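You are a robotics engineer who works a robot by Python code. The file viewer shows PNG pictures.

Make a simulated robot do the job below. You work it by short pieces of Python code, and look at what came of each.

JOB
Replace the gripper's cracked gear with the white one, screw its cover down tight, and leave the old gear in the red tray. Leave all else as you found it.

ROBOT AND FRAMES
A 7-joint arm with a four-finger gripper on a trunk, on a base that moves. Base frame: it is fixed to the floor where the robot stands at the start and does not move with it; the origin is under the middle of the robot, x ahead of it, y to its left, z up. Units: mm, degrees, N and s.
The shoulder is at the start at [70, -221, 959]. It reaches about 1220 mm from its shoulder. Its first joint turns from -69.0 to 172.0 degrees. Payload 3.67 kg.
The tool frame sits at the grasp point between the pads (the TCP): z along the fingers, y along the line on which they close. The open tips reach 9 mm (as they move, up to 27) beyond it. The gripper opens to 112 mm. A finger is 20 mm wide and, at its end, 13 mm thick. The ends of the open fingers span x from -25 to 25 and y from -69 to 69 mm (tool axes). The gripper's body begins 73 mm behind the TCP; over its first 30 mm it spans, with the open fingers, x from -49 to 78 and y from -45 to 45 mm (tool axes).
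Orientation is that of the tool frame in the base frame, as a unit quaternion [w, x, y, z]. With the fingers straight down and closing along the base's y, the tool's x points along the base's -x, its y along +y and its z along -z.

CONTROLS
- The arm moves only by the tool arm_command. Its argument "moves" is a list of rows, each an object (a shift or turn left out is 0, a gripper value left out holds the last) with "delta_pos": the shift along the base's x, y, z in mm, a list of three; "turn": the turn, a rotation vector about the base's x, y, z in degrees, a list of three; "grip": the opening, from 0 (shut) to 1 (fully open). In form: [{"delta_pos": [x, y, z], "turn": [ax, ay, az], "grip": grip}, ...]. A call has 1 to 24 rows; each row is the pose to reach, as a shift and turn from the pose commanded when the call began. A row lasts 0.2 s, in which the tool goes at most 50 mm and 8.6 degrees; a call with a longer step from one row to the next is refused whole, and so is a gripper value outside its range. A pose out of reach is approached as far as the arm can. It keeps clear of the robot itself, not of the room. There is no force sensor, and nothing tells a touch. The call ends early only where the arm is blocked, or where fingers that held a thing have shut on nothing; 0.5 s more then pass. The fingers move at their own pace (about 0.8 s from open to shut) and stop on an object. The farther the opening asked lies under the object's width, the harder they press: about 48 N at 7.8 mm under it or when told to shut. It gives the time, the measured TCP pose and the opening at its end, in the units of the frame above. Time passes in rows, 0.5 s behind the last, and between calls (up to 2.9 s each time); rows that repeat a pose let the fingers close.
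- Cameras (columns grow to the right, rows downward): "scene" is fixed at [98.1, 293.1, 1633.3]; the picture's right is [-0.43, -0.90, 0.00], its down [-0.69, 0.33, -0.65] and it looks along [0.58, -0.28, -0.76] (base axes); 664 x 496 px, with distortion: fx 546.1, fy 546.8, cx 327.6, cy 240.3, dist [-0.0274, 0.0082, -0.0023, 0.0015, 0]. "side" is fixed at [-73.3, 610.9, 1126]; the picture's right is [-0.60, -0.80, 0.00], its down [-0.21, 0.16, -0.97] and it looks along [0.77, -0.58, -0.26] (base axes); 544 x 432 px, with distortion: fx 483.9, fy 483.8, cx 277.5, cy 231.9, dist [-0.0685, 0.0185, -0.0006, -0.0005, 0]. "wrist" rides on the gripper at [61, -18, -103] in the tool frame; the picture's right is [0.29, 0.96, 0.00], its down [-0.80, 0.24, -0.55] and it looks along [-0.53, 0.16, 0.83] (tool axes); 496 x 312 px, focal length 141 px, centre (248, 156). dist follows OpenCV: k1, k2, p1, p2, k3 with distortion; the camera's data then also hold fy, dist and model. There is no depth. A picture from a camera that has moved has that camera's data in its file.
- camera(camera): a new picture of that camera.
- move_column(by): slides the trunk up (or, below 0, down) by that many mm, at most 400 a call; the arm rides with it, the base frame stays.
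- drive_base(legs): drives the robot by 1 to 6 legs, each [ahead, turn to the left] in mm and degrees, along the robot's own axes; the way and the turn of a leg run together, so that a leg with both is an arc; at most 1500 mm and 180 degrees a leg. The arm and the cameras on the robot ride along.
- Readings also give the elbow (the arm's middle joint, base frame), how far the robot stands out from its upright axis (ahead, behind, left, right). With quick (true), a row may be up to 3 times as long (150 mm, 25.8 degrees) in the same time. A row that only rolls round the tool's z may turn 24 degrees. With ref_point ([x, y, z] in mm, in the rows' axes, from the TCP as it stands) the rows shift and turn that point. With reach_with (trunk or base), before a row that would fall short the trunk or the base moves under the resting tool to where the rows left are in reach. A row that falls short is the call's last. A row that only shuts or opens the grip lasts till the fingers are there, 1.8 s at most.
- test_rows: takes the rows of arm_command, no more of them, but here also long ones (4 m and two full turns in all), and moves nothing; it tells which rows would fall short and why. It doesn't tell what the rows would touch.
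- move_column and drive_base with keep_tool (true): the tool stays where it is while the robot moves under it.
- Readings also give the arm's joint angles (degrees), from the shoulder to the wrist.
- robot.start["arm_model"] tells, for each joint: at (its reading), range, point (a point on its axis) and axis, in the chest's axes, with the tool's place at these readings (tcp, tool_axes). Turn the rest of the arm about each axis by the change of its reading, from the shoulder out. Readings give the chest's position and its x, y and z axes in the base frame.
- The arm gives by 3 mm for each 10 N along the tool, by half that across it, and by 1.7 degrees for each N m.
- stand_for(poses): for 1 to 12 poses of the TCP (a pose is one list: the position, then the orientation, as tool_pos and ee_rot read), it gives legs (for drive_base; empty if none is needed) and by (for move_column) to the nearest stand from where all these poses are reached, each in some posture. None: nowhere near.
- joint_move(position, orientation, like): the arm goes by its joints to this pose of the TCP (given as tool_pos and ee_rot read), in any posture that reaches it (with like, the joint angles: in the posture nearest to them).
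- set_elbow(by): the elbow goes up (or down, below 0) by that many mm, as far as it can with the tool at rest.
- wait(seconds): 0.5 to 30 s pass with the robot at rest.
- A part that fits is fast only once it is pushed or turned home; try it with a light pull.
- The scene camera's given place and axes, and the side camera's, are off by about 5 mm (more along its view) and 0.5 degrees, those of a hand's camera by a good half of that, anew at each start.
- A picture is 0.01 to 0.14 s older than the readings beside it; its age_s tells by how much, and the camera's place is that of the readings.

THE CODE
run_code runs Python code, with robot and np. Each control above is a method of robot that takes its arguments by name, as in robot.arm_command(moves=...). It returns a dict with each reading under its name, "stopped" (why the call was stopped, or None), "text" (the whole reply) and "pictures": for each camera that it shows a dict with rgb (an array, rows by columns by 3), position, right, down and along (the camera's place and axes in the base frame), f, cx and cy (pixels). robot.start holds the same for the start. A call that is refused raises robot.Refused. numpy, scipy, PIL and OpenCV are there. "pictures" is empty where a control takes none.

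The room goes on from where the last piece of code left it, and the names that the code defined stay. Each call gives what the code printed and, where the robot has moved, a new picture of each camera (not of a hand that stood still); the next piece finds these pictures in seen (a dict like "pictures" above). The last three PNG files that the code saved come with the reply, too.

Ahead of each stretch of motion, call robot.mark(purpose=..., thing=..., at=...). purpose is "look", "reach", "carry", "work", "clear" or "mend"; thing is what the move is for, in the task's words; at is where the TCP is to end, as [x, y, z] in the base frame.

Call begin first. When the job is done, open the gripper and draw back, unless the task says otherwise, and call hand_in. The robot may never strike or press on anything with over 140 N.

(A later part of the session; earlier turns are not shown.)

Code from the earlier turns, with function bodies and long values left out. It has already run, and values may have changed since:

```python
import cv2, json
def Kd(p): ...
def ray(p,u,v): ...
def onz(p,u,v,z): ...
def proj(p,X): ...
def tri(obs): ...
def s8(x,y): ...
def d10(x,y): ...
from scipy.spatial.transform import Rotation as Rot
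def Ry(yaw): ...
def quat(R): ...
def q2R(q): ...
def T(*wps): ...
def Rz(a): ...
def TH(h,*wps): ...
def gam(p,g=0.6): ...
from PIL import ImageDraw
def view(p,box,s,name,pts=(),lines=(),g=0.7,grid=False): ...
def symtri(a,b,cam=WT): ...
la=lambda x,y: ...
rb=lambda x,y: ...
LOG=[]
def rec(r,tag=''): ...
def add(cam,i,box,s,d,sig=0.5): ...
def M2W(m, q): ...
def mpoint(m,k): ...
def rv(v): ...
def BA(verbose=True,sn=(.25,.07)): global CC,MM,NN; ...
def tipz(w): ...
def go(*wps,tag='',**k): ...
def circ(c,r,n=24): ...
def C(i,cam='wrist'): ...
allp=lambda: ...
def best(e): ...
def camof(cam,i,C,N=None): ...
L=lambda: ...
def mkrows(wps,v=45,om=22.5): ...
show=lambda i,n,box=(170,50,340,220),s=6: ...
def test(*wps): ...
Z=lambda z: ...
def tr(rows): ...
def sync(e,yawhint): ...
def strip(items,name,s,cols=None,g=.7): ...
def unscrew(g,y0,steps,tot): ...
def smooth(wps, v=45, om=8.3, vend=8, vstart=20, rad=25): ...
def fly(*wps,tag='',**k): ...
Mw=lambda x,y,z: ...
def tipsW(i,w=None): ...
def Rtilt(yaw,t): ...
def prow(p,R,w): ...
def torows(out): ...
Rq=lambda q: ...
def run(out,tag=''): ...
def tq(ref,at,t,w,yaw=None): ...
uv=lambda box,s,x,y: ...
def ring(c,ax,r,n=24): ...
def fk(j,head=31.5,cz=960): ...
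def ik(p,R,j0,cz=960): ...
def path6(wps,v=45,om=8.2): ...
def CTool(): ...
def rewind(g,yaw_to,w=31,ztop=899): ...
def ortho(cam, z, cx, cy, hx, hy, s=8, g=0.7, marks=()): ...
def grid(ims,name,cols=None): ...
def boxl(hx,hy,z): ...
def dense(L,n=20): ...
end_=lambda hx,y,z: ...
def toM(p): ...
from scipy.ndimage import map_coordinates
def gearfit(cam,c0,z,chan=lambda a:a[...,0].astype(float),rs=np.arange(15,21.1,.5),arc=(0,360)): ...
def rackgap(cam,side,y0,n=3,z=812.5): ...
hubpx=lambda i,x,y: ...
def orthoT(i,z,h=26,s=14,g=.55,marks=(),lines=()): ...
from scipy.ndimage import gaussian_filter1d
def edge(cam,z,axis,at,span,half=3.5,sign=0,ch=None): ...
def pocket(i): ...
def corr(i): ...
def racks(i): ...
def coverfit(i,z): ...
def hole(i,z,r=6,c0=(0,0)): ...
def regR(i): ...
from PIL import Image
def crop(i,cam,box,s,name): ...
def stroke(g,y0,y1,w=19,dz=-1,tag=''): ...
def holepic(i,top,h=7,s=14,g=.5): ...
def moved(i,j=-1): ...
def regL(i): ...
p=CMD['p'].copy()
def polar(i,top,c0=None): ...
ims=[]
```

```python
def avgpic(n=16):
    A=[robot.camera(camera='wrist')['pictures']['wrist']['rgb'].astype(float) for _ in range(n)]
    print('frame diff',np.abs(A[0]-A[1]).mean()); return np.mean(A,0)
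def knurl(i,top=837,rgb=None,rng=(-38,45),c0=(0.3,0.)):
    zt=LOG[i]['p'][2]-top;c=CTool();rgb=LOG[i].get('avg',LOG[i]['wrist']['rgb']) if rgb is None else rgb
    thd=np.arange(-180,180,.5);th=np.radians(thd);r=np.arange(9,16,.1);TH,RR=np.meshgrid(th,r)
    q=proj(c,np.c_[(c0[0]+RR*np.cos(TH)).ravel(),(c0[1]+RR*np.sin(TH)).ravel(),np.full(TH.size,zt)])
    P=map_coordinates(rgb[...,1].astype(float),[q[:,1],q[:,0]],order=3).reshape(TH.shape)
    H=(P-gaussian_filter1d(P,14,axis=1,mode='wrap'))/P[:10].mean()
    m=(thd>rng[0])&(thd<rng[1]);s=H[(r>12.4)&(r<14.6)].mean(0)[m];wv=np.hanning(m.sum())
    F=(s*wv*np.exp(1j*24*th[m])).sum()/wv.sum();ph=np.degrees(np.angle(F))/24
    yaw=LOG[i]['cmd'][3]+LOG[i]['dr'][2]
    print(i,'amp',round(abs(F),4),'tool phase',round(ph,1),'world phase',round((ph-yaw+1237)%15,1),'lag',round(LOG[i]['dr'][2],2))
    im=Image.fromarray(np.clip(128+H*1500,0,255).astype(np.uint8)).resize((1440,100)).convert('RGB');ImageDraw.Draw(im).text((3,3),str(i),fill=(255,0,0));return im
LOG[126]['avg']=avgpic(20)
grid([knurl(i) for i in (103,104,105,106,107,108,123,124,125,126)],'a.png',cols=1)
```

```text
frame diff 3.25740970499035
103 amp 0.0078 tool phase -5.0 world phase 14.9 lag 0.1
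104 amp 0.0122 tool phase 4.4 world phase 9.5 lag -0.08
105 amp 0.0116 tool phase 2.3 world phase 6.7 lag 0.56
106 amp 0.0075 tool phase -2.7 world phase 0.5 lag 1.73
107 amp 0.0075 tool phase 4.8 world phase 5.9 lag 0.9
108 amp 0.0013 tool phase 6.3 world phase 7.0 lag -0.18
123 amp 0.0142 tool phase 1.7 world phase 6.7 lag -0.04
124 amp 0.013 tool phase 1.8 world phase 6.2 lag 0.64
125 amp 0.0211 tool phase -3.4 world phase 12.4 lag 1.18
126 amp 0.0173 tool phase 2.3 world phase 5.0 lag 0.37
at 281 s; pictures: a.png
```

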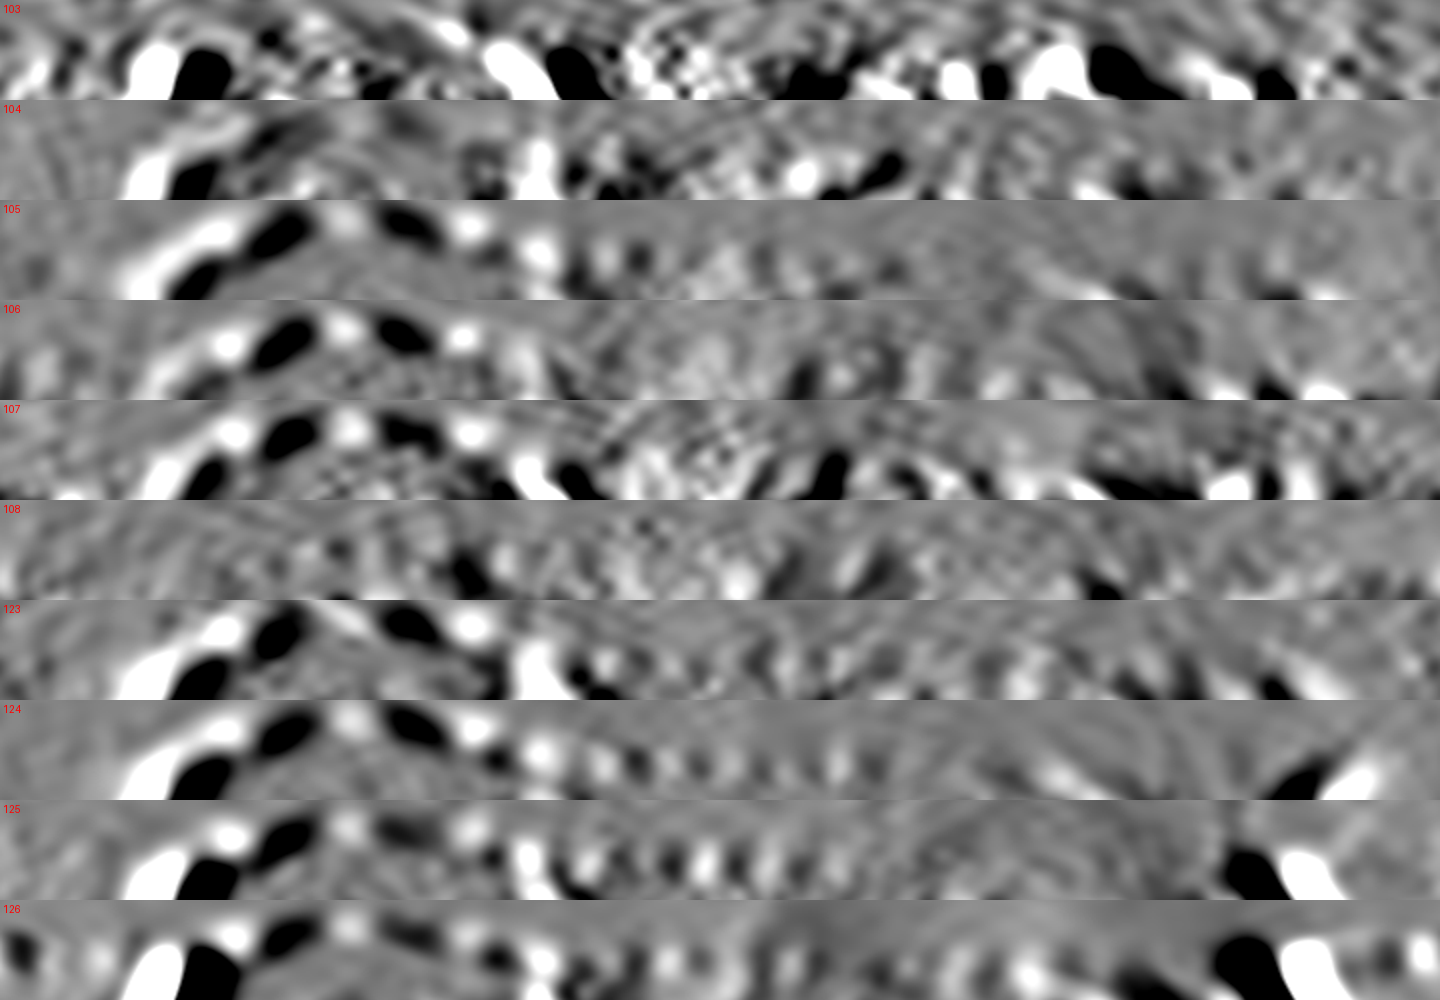

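```python
robot.mark(purpose="clear",thing="left cover nut",at=p.tolist())
e=go((p,-265.5,30),tag='release nut L')
LOG[-1]['avg']=avgpic(24)
def nutc(i,top=837):
    # centre of the nut's top from its far-side rim, in tool xy
    zt=LOG[i]['p'][2]-top;c=CTool();rgb=LOG[i].get('avg',LOG[i]['wrist']['rgb']).astype(float)
    a=np.arange(-5,5,.1);X,Y=np.meshgrid(a,a,indexing='ij');q=proj(c,np.c_[X.ravel(),Y.ravel(),np.full(X.size,zt)])
    v=map_coordinates(rgb[...,0]-rgb[...,2],[q[:,1],q[:,0]],order=3).reshape(X.shape);wv=np.clip((np.median(v)+v.min())/2-v,0,None)
    return np.array([(wv*X).sum(),(wv*Y).sum()])/wv.sum()
ims=[]
for i in (123,124,125,126,127):
    c0=nutc(i);print(c0);ims.append(knurl(i,c0=c0))
grid(ims,'a.png',cols=1)
```

```text
127 release nut L t 282.1 cmd [ 704.05 -133.35  853.5  -265.5    30.  ] | dp [-0.18 -0.08 -1.28] (read [-0.25 -0.55 -1.4 ] ) dr [ 0.12 -0.21  0.19] w 29.8 j [134.8, 86.2, 57.9, 123.4, 99.1, 98.8, 154.1]
frame diff 12.274034153570444
[ 0.37 -0.07]
123 amp 0.0141 tool phase 1.9 world phase 7.0 lag -0.04
[ 0.44 -0.06]
124 amp 0.0132 tool phase 2.0 world phase 6.4 lag 0.64
[0.31 0.28]
125 amp 0.0211 tool phase -4.5 world phase 11.3 lag 1.18
[0.17 0.25]
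126 amp 0.0173 tool phase 1.3 world phase 3.9 lag 0.37
[ 1.09 -0.7 ]
127 amp 0.0099 tool phase 1.9 world phase 4.2 lag 0.19
at 282 s; pictures: scene, wrist, side, a.png
```

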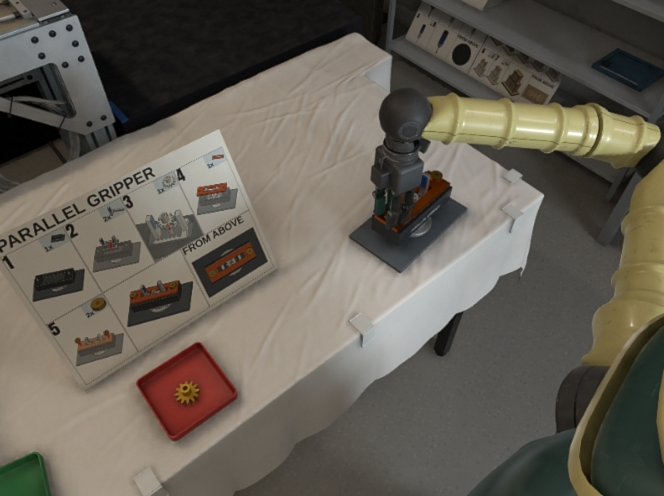

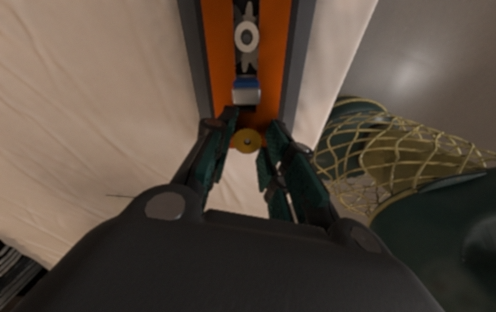

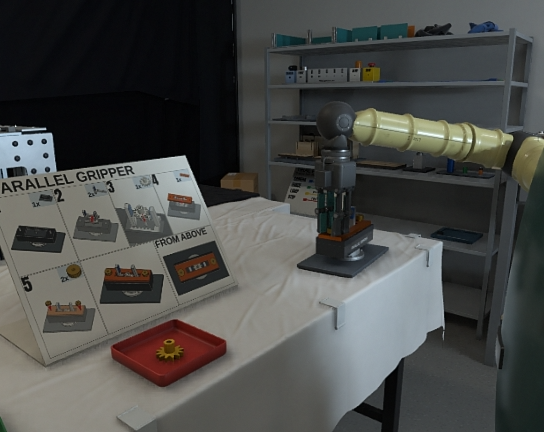

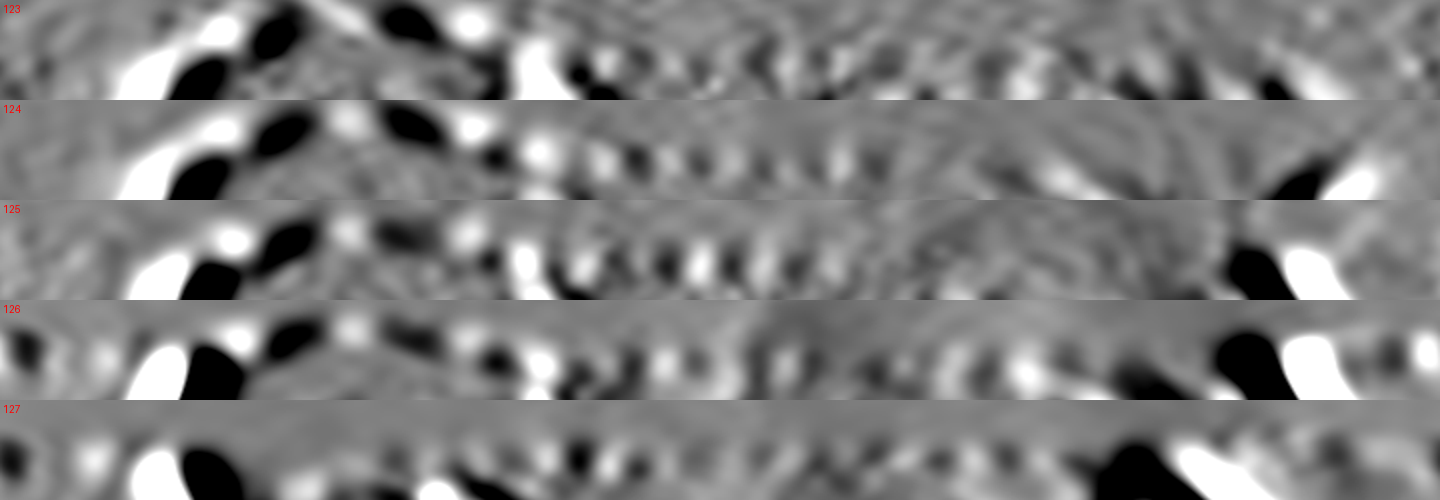

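```python
robot.mark(purpose="work",thing="left cover nut",at=p.tolist())
ims=[]
def look():
    i=len(LOG)-1;LOG[i]['avg']=avgpic(10);c0=nutc(i);print(c0);ims.append(knurl(i,c0=c0))
e=go((p,-225,30),(p,-225,10),tag='regrip L');look()
for y in (-231,-237,-243):
    e=go((p,y,10),tag='check L');look()
grid(ims,'a.png',cols=1)
```

```text
128 regrip L t 283.4 cmd [ 704.05 -133.35  853.5  -225.     10.  ] | dp [ 0.84  0.67 -0.54] (read [ 0.35  0.75 -0.8 ] ) dr [-0.28  0.17 -0.22] w 22.9 j [128.2, 86.1, 64.4, 123.1, 99.0, 99.5, 114.0]
frame diff 1.6277786393713813
[-0.04  0.11]
128 amp 0.0189 tool phase -2.8 world phase 4.4 lag -0.22
129 check L t 284.0 cmd [ 704.05 -133.35  853.5  -231.     10.  ] | dp [ 0.18  1.21 -1.19] (read [ 0.25  0.85 -0.8 ] ) dr [-0.13  0.21  0.38] w 22.0 j [128.4, 86.1, 64.3, 123.2, 99.1, 99.5, 119.5]
frame diff 0.8587481906534326
[0.46 0.05]
129 amp 0.022 tool phase 6.9 world phase 4.6 lag 0.38
130 check L t 284.5 cmd [ 704.05 -133.35  853.5  -237.     10.  ] | dp [ 0.01  0.98 -0.99] (read [ 0.25  0.75 -0.8 ] ) dr [-0.06  0.32  0.35] w 21.3 j [128.6, 86.2, 64.1, 123.2, 99.1, 99.4, 125.4]
frame diff 5.134992331816928
[0.32 0.17]
130 amp 0.015 tool phase 0.7 world phase 4.3 lag 0.35
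131 check L t 285.0 cmd [ 704.05 -133.35  853.5  -243.     10.  ] | dp [ 0.33  0.73 -1.48] (read [ 0.25  0.85 -0.9 ] ) dr [-0.1   0.29  0.73] w 22.0 j [128.7, 86.1, 63.9, 123.1, 99.1, 99.4, 131.1]
frame diff 5.633073132065068
[0.6  0.14]
131 amp 0.0151 tool phase -4.0 world phase 5.3 lag 0.73
at 285 s; pictures: scene, wrist, side, a.png
```

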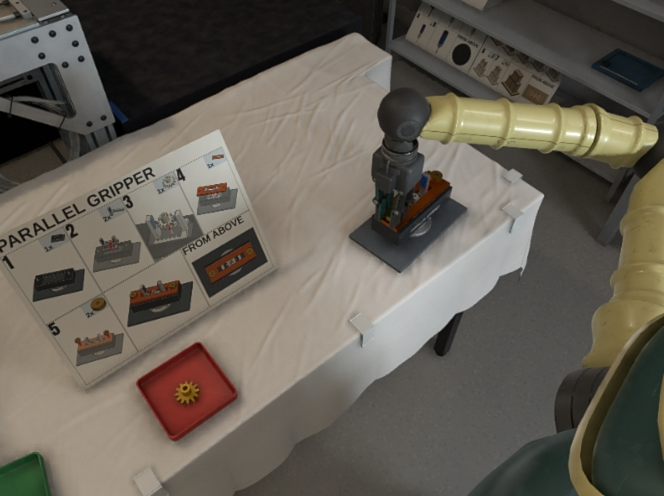

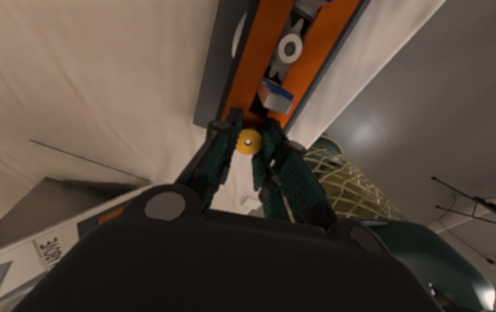

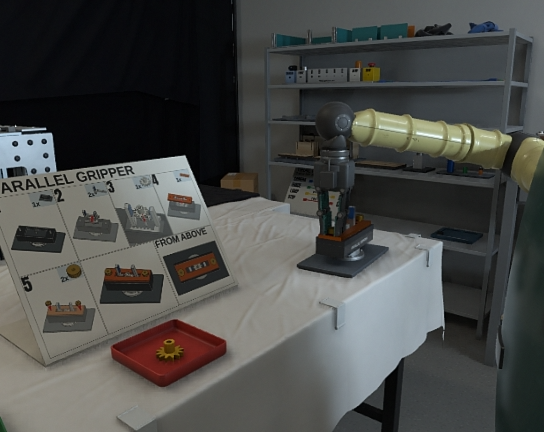

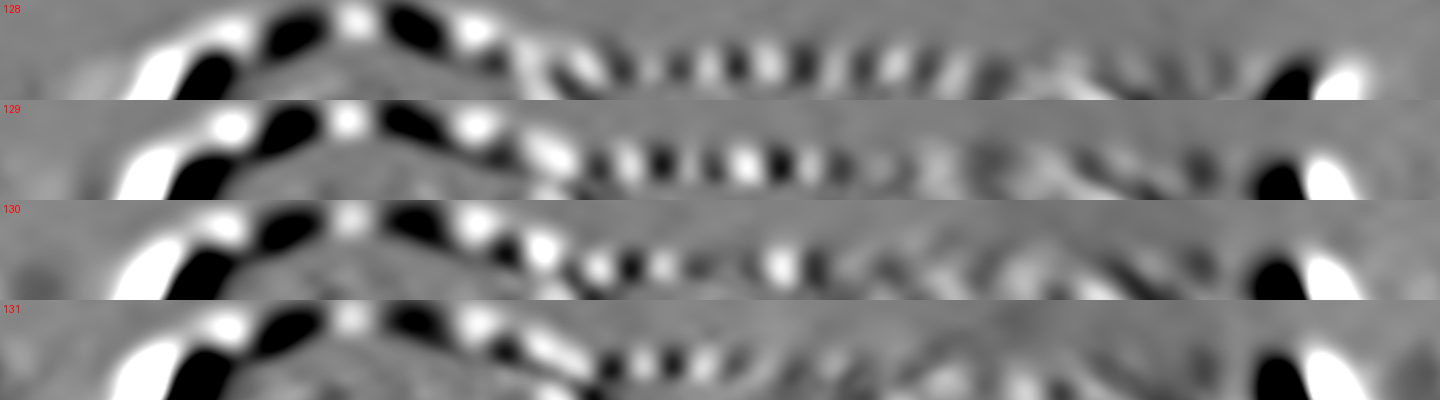

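```python
e=go((p,-253,10),tag='check L');look()
grid(ims,'a.png',cols=1)
```

```text
132 check L t 285.5 cmd [ 704.05 -133.35  853.5  -253.     10.  ] | dp [ 0.54  1.27 -1.43] (read [ 0.25  0.95 -0.9 ] ) dr [-0.21  0.22  1.53] w 22.7 j [129.0, 86.0, 63.7, 123.1, 99.1, 99.5, 140.3]
frame diff 6.624149176316515
[0.57 0.43]
132 amp 0.0182 tool phase 0.3 world phase 3.8 lag 1.53
at 285 s; pictures: scene, wrist, side, a.png
```

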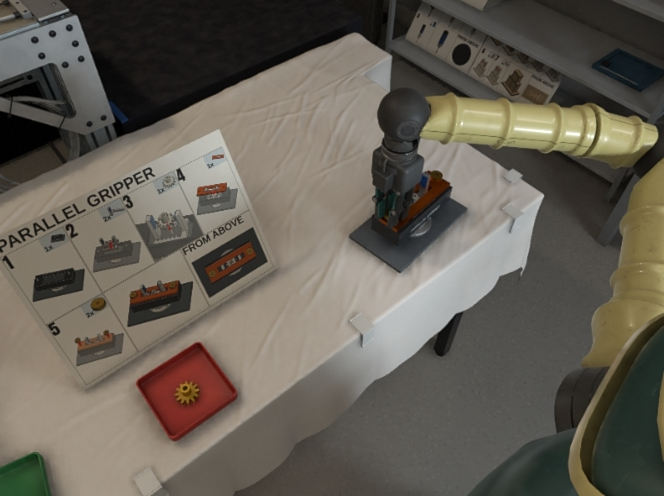

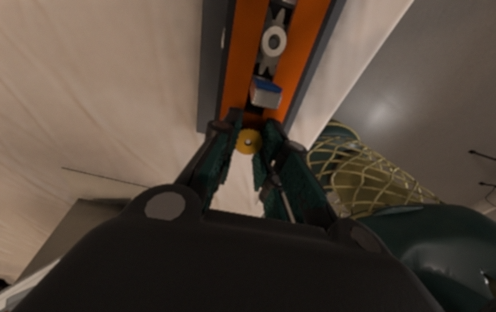

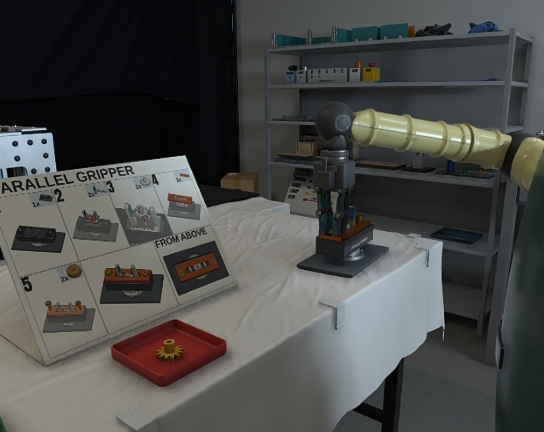

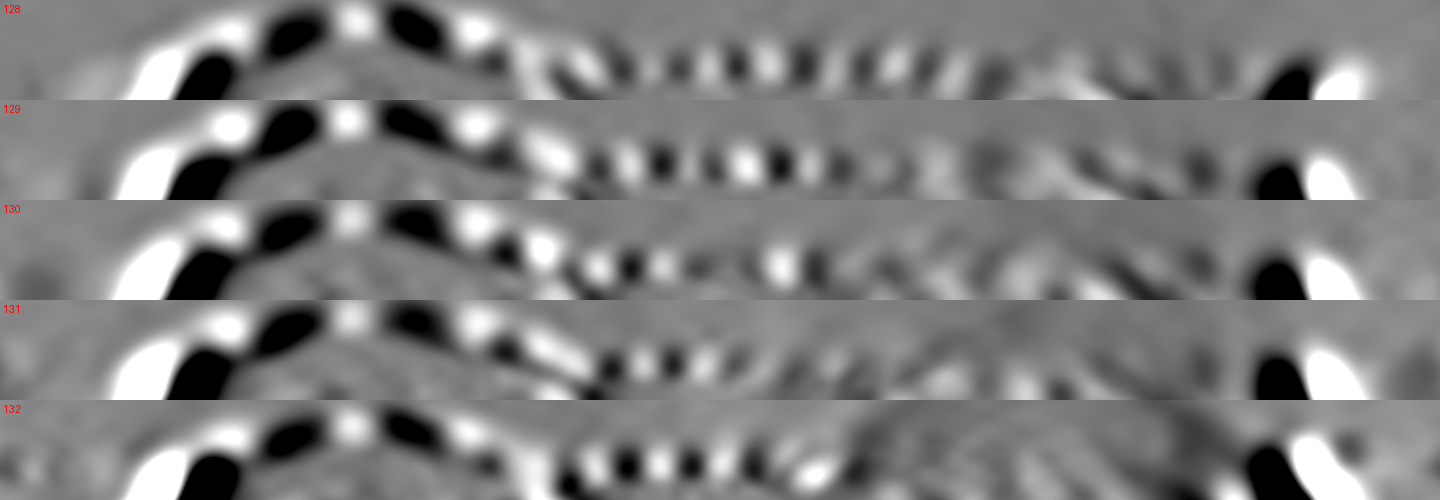

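```python
end=np.r_[640,-185,1010]
robot.mark(purpose="clear",thing="left cover nut",at=end.tolist())
e=go((p,-251.5,31),tag='release nut L')
e=fly((np.r_[p[:2],880],-250,31),(np.r_[p[:2],935],-250,45),(end,-250,112),rad=30,vend=15,tag='drawn back')
crop(len(LOG)-1,'wrist',(0,0,496,312),3,'a.png')
strip([(LOG[0]['side'],(285,190,400,290)),(LOG[-1]['side'],(285,190,400,290))],'b.png',6)
strip([(LOG[0]['scene'],(345,160,475,280)),(LOG[-1]['scene'],(345,160,475,280))],'c.png',5.5)
```

```text
133 release nut L t 286.1 cmd [ 704.05 -133.35  853.5  -251.5    31.  ] | dp [ 0.1   1.11 -0.63] (read [-0.05  0.35 -0.9 ] ) dr [-0.02  0.25  0.16] w 30.9 j [129.0, 86.2, 63.7, 123.2, 99.2, 99.4, 140.2]
Traceback (most recent call last):
  File "code117", line 4, in <module>
    e=fly((np.r_[p[:2],880],-250,31),(np.r_[p[:2],935],-250,45),(end,-250,112),rad=30,vend=15,tag='drawn back')
  File "code32", line 20, in fly
    return run(rows,tag)
  File "code37", line 12, in run
    rows=torows(out);t=tr(rows);assert t.startswith('every row'),t
                                       ~~~~~~~~~~~~^^^^^^^^^^^^^
AssertionError: would fall short: row 6 (row 6: joint 1, 6 at its end (1 is at the shoulder); short by 10.0 mm and 0.0 degrees; another posture of the arm reaches the last pose; with reach_with the robot looks for a place from which the rows are in reach)
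at 286 s; pictures: scene, wrist, side
```

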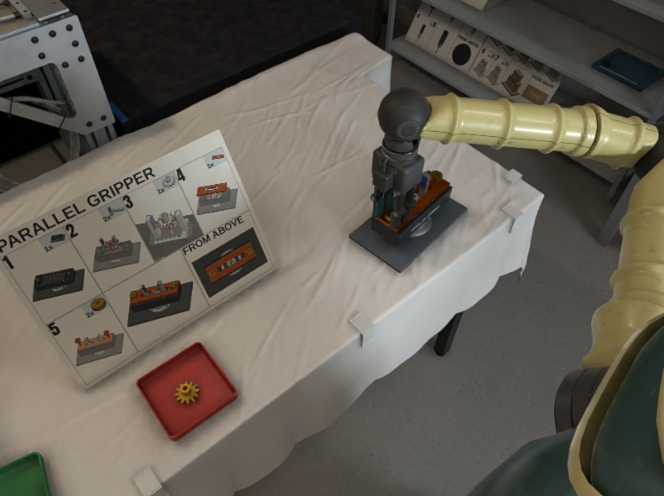

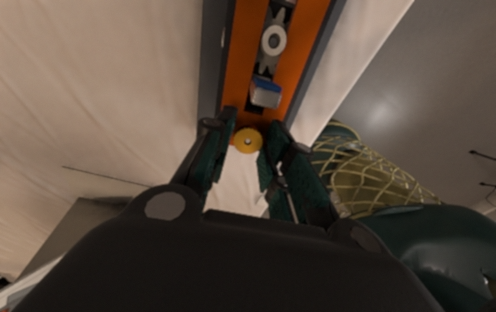

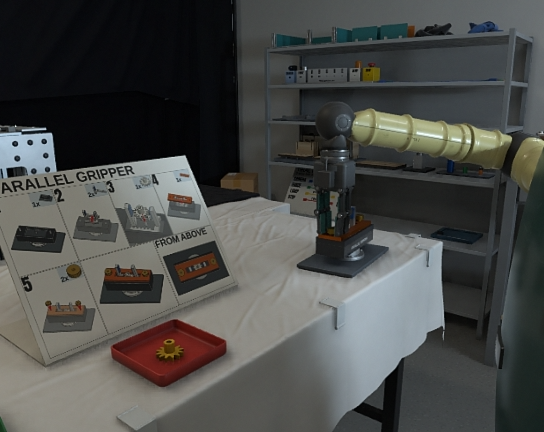

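```python
for end in ([600,-140,950],[590,-100,960],[600,-80,970],[580,-60,960],[570,-120,940]):
    rows=smooth([(np.r_[p[:2],880],-248,31),(np.r_[p[:2],925],-243,40),(np.array(end,float),-225,112)],rad=30,vend=15)
    print(end,len(rows),tr(torows(rows))[:150])
```

```text
[600, -140, 950] 6 every row is in reach
[590, -100, 960] 6 every row is in reach
[600, -80, 970] 6 every row is in reach
[580, -60, 960] 6 every row is in reach
[570, -120, 940] 6 every row is in reach
at 286 s; pictures: scene, wrist, side
```

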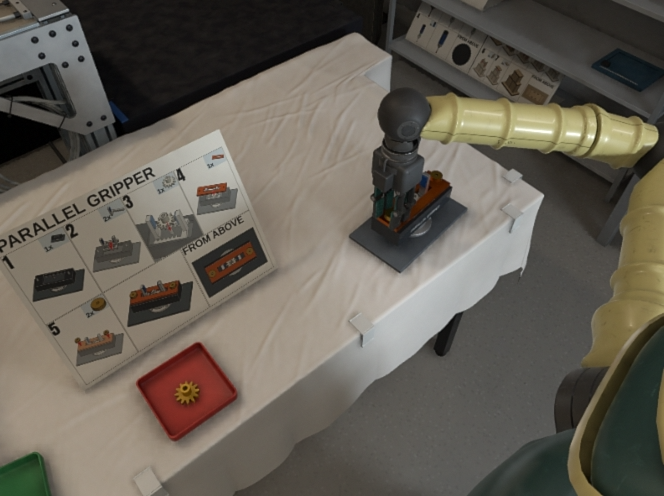

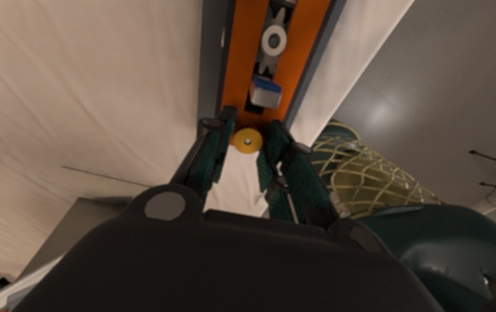

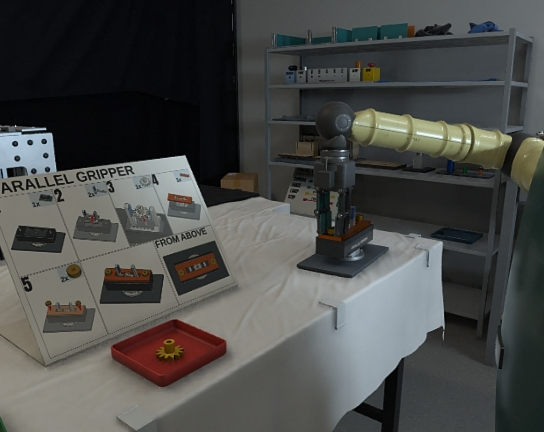

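```python
end=np.r_[590,-70,960.]
robot.mark(purpose="clear",thing="left cover nut",at=end.tolist())
e=fly((np.r_[p[:2],885],-248,31),(np.r_[p[:2],930],-243,33),(end,-225,112),rad=25,vend=15,tag='drawn back')
crop(len(LOG)-1,'wrist',(0,0,496,312),3,'a.png')
strip([(LOG[0]['side'],(285,190,400,290)),(LOG[-1]['side'],(285,190,400,290))],'b.png',6)
strip([(LOG[0]['scene'],(345,160,475,280)),(LOG[-1]['scene'],(345,160,475,280))],'c.png',5.5)
```

```text
134 drawn back t 287.8 cmd [ 590.  -70.  960. -225.  112.] | dp [ 0.9  -0.72 -0.47] (read [ 1.2 -1.3 -0.6] ) dr [ 0.18  0.07 -0.12] w 112.1 j [137.6, 79.0, 69.8, 131.8, 114.5, 103.7, 131.0]
at 288 s; pictures: scene, wrist, side, a.png, b.png, c.png
```

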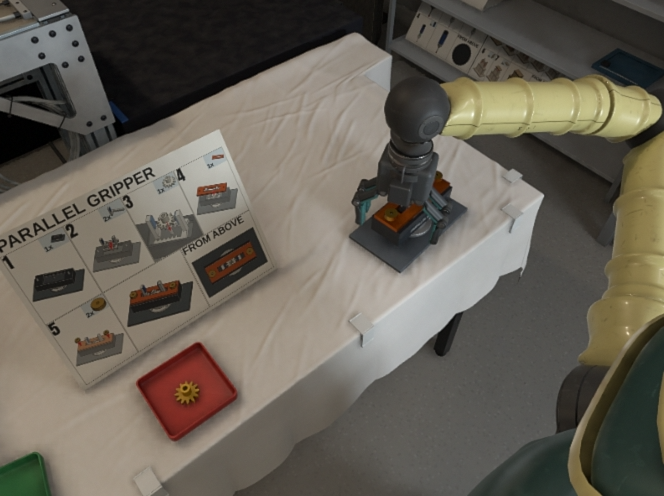

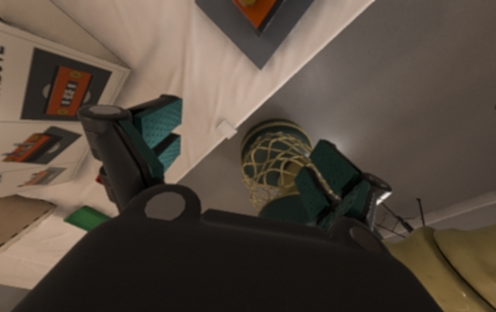

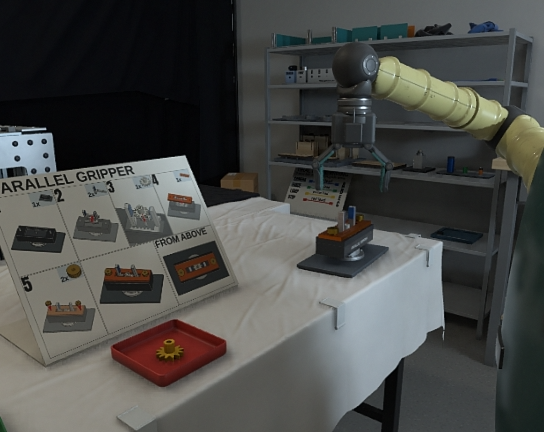

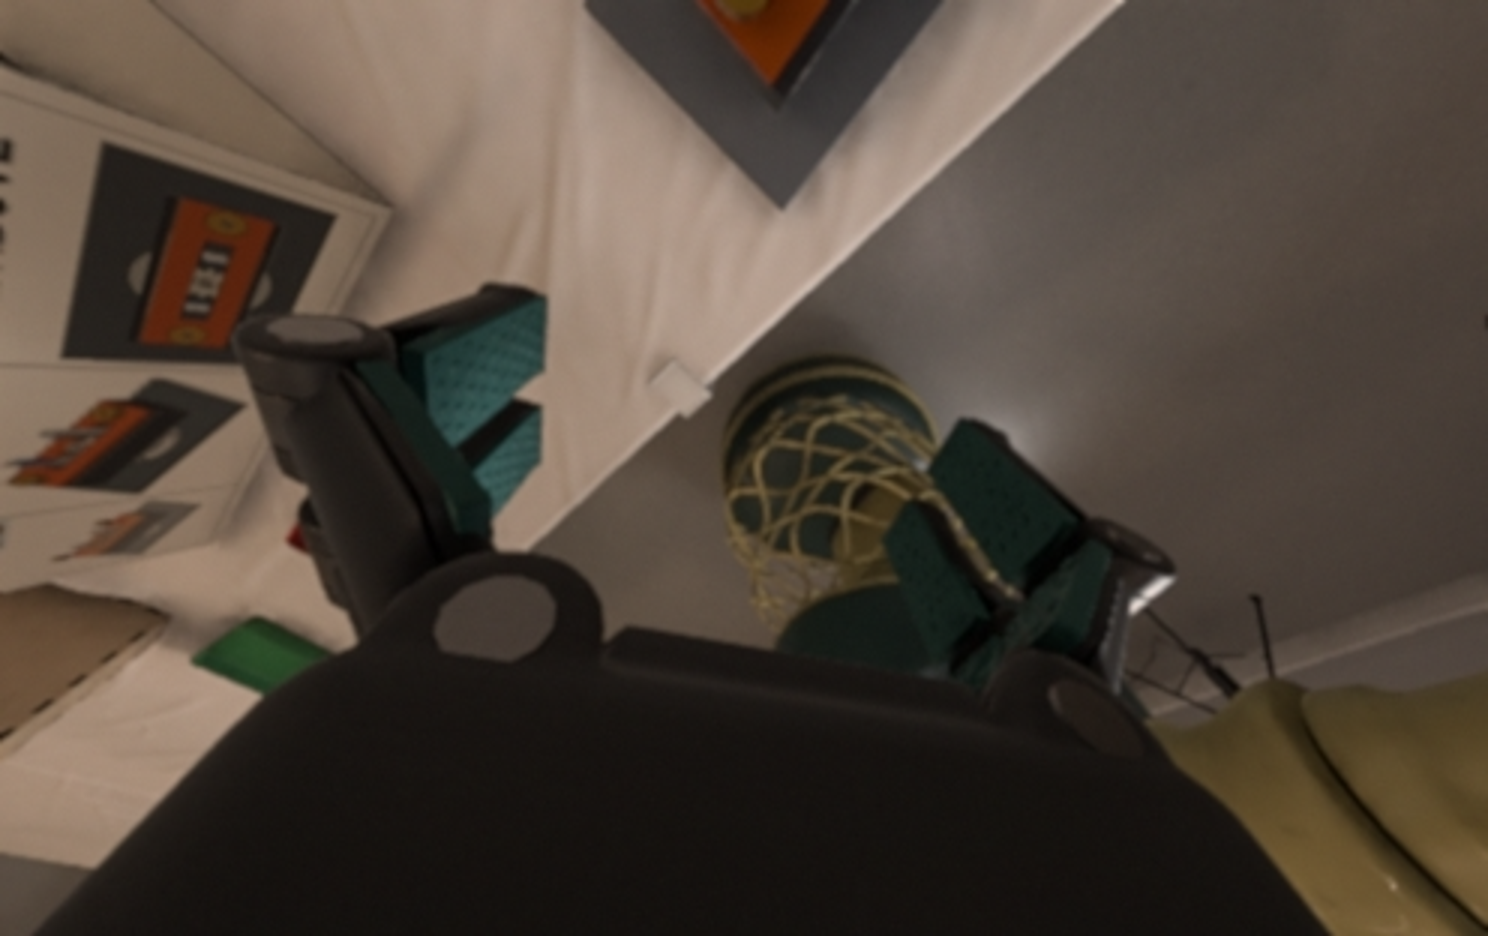

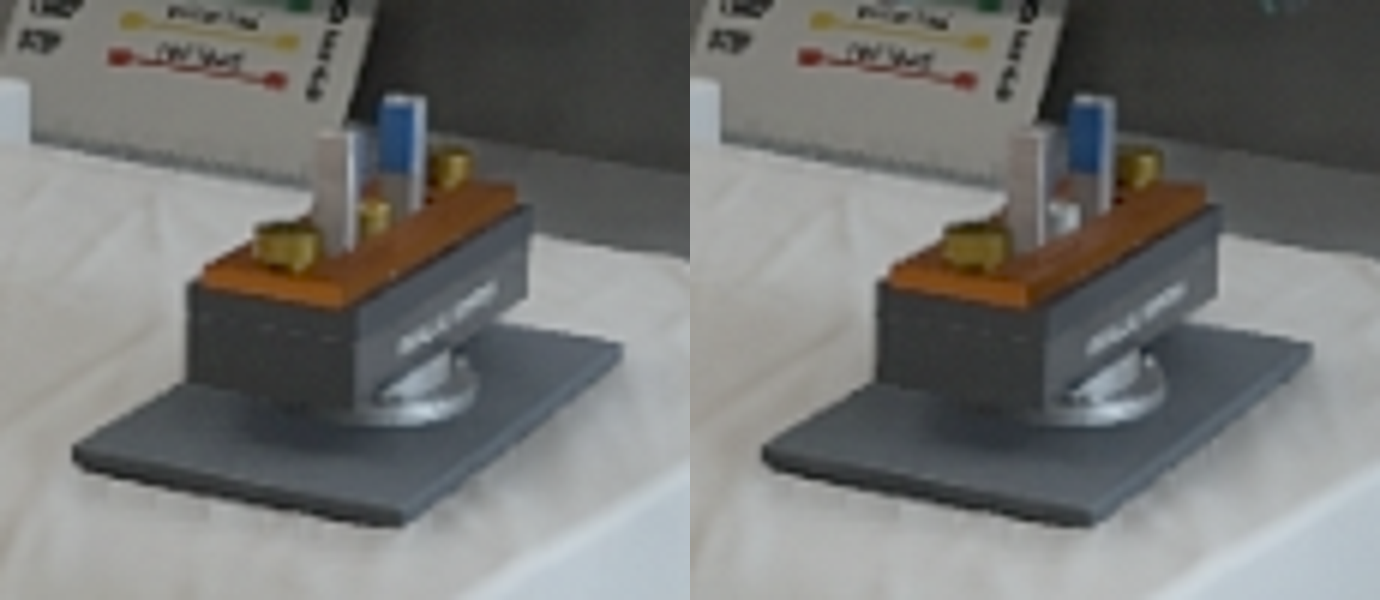

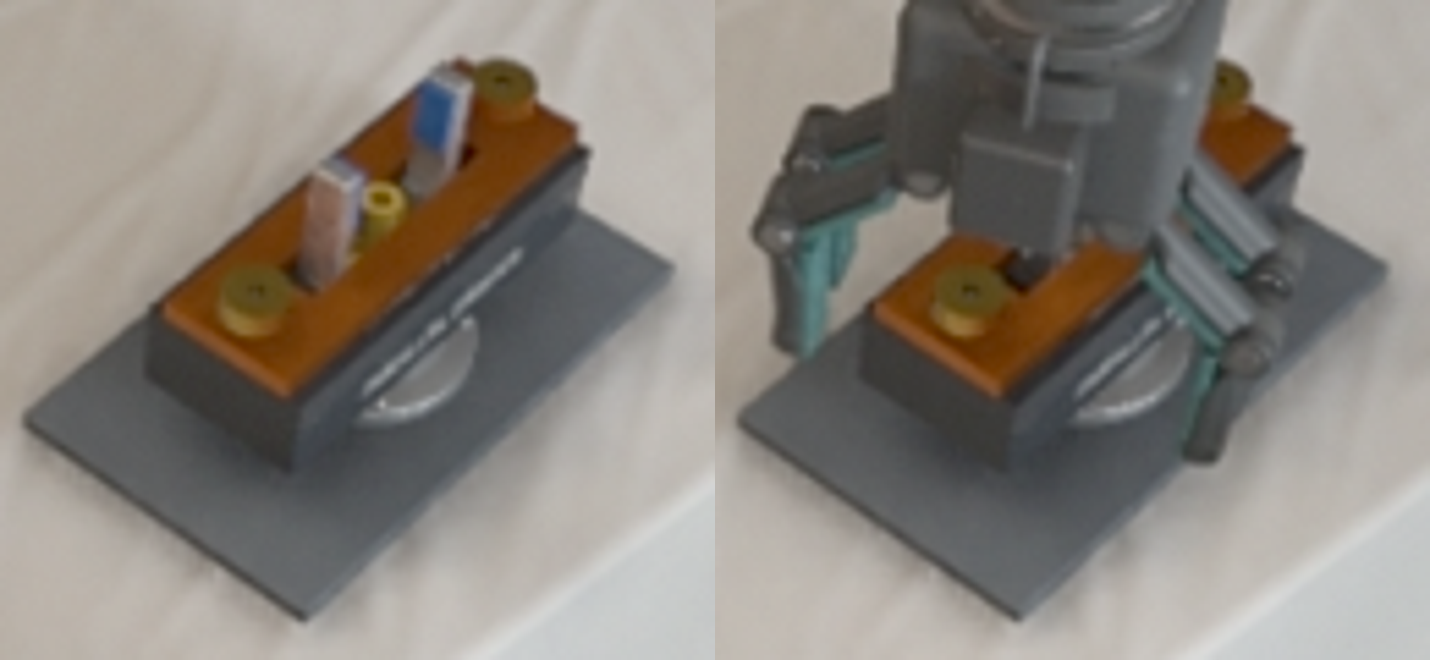

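```python
S=np.mean([robot.camera(camera='side')['pictures']['side']['rgb'].astype(np.float32) for _ in range(10)],0)
A=LOG[0]['side']['rgb'].astype(np.float32)
for name,box in (('nutL',(324,224,337,237)),('nutR',(357,211,368,223)),('plate',(294,258,360,281)),('cover',(316,234,345,245))):
    a=A.mean(2)[box[1]:box[3],box[0]:box[2]];b=S.mean(2)[box[1]-3:box[3]+3,box[0]-3:box[2]+3]
    W=np.array([[1,0,3],[0,1,3]],np.float32);cc,W=cv2.findTransformECC(a,b,W,cv2.MOTION_TRANSLATION,(3,100,1e-6),None,1);print(name,W[:,2]-3,round(cc,3))
strip([(LOG[0]['scene'],(0,0,664,496)),(LOG[-1]['scene'],(0,0,664,496))],'a.png',1.1)
strip([(LOG[0]['side'],(0,0,544,432)),(LOG[-1]['side'],(0,0,544,432))],'b.png',1.3)
ortho(C(122),866.7,0,0,30,70,8,marks=[(0,38),(0,-38)]).save('c.png')
```

```text
nutL [-0.22  0.03] 0.989
nutR [ 0.01 -0.04] 0.952
plate [-0.22 -0.06] 0.997
cover [-0.17 -0.04] 0.965
at 288 s; pictures: a.png, b.png, c.png
```

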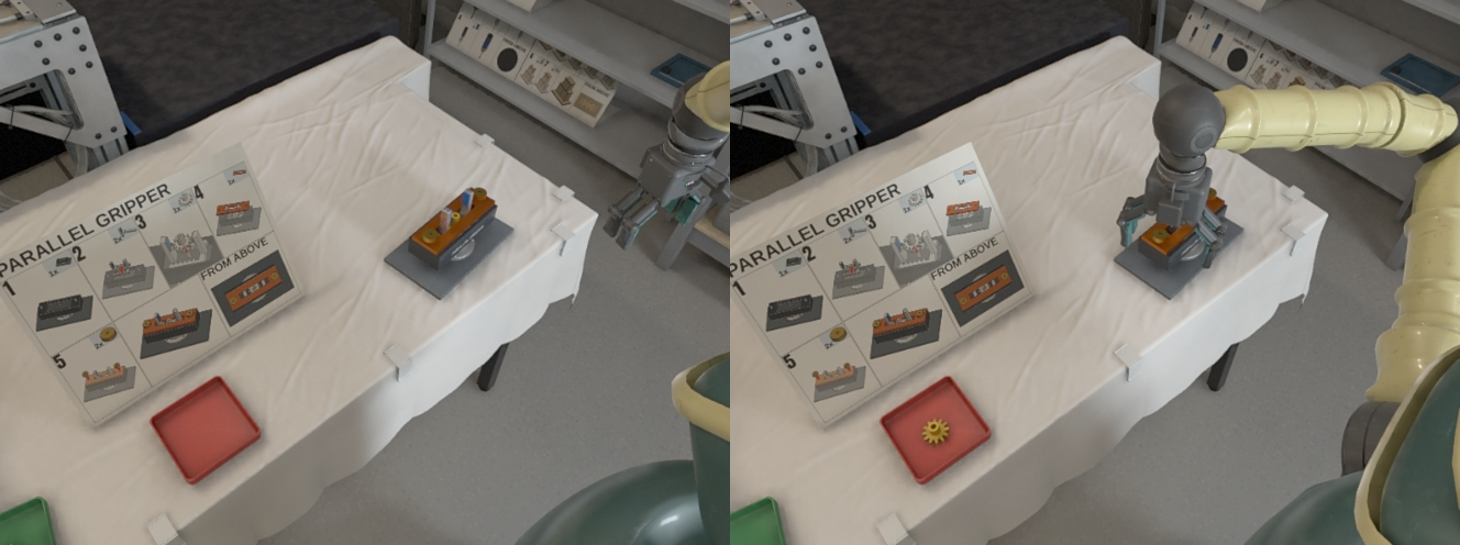

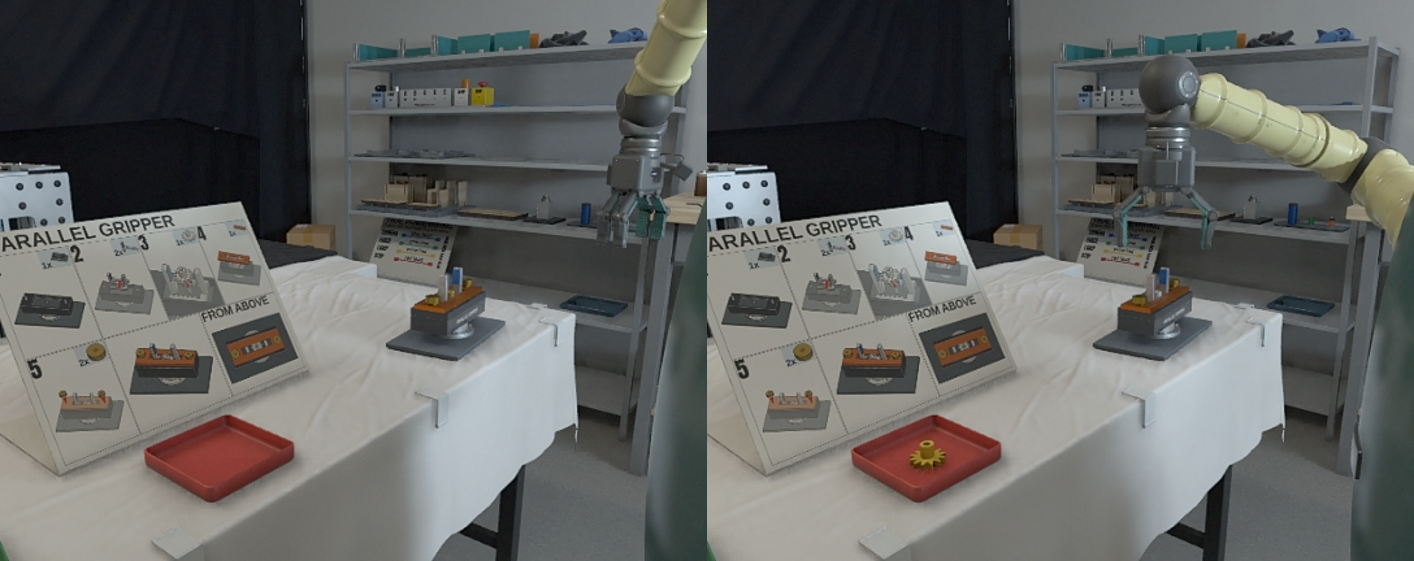

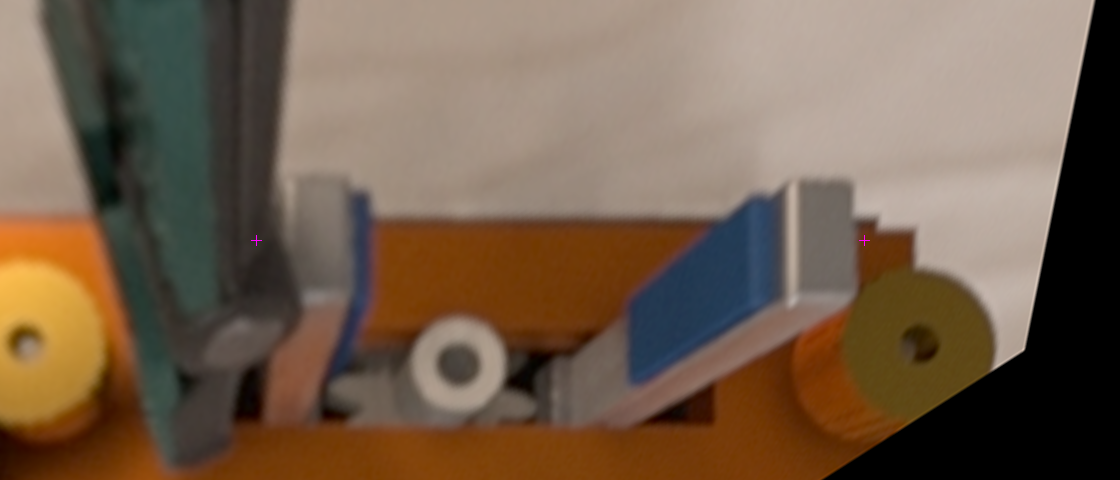

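Request:
hand_in()

```text
Handed in.
```

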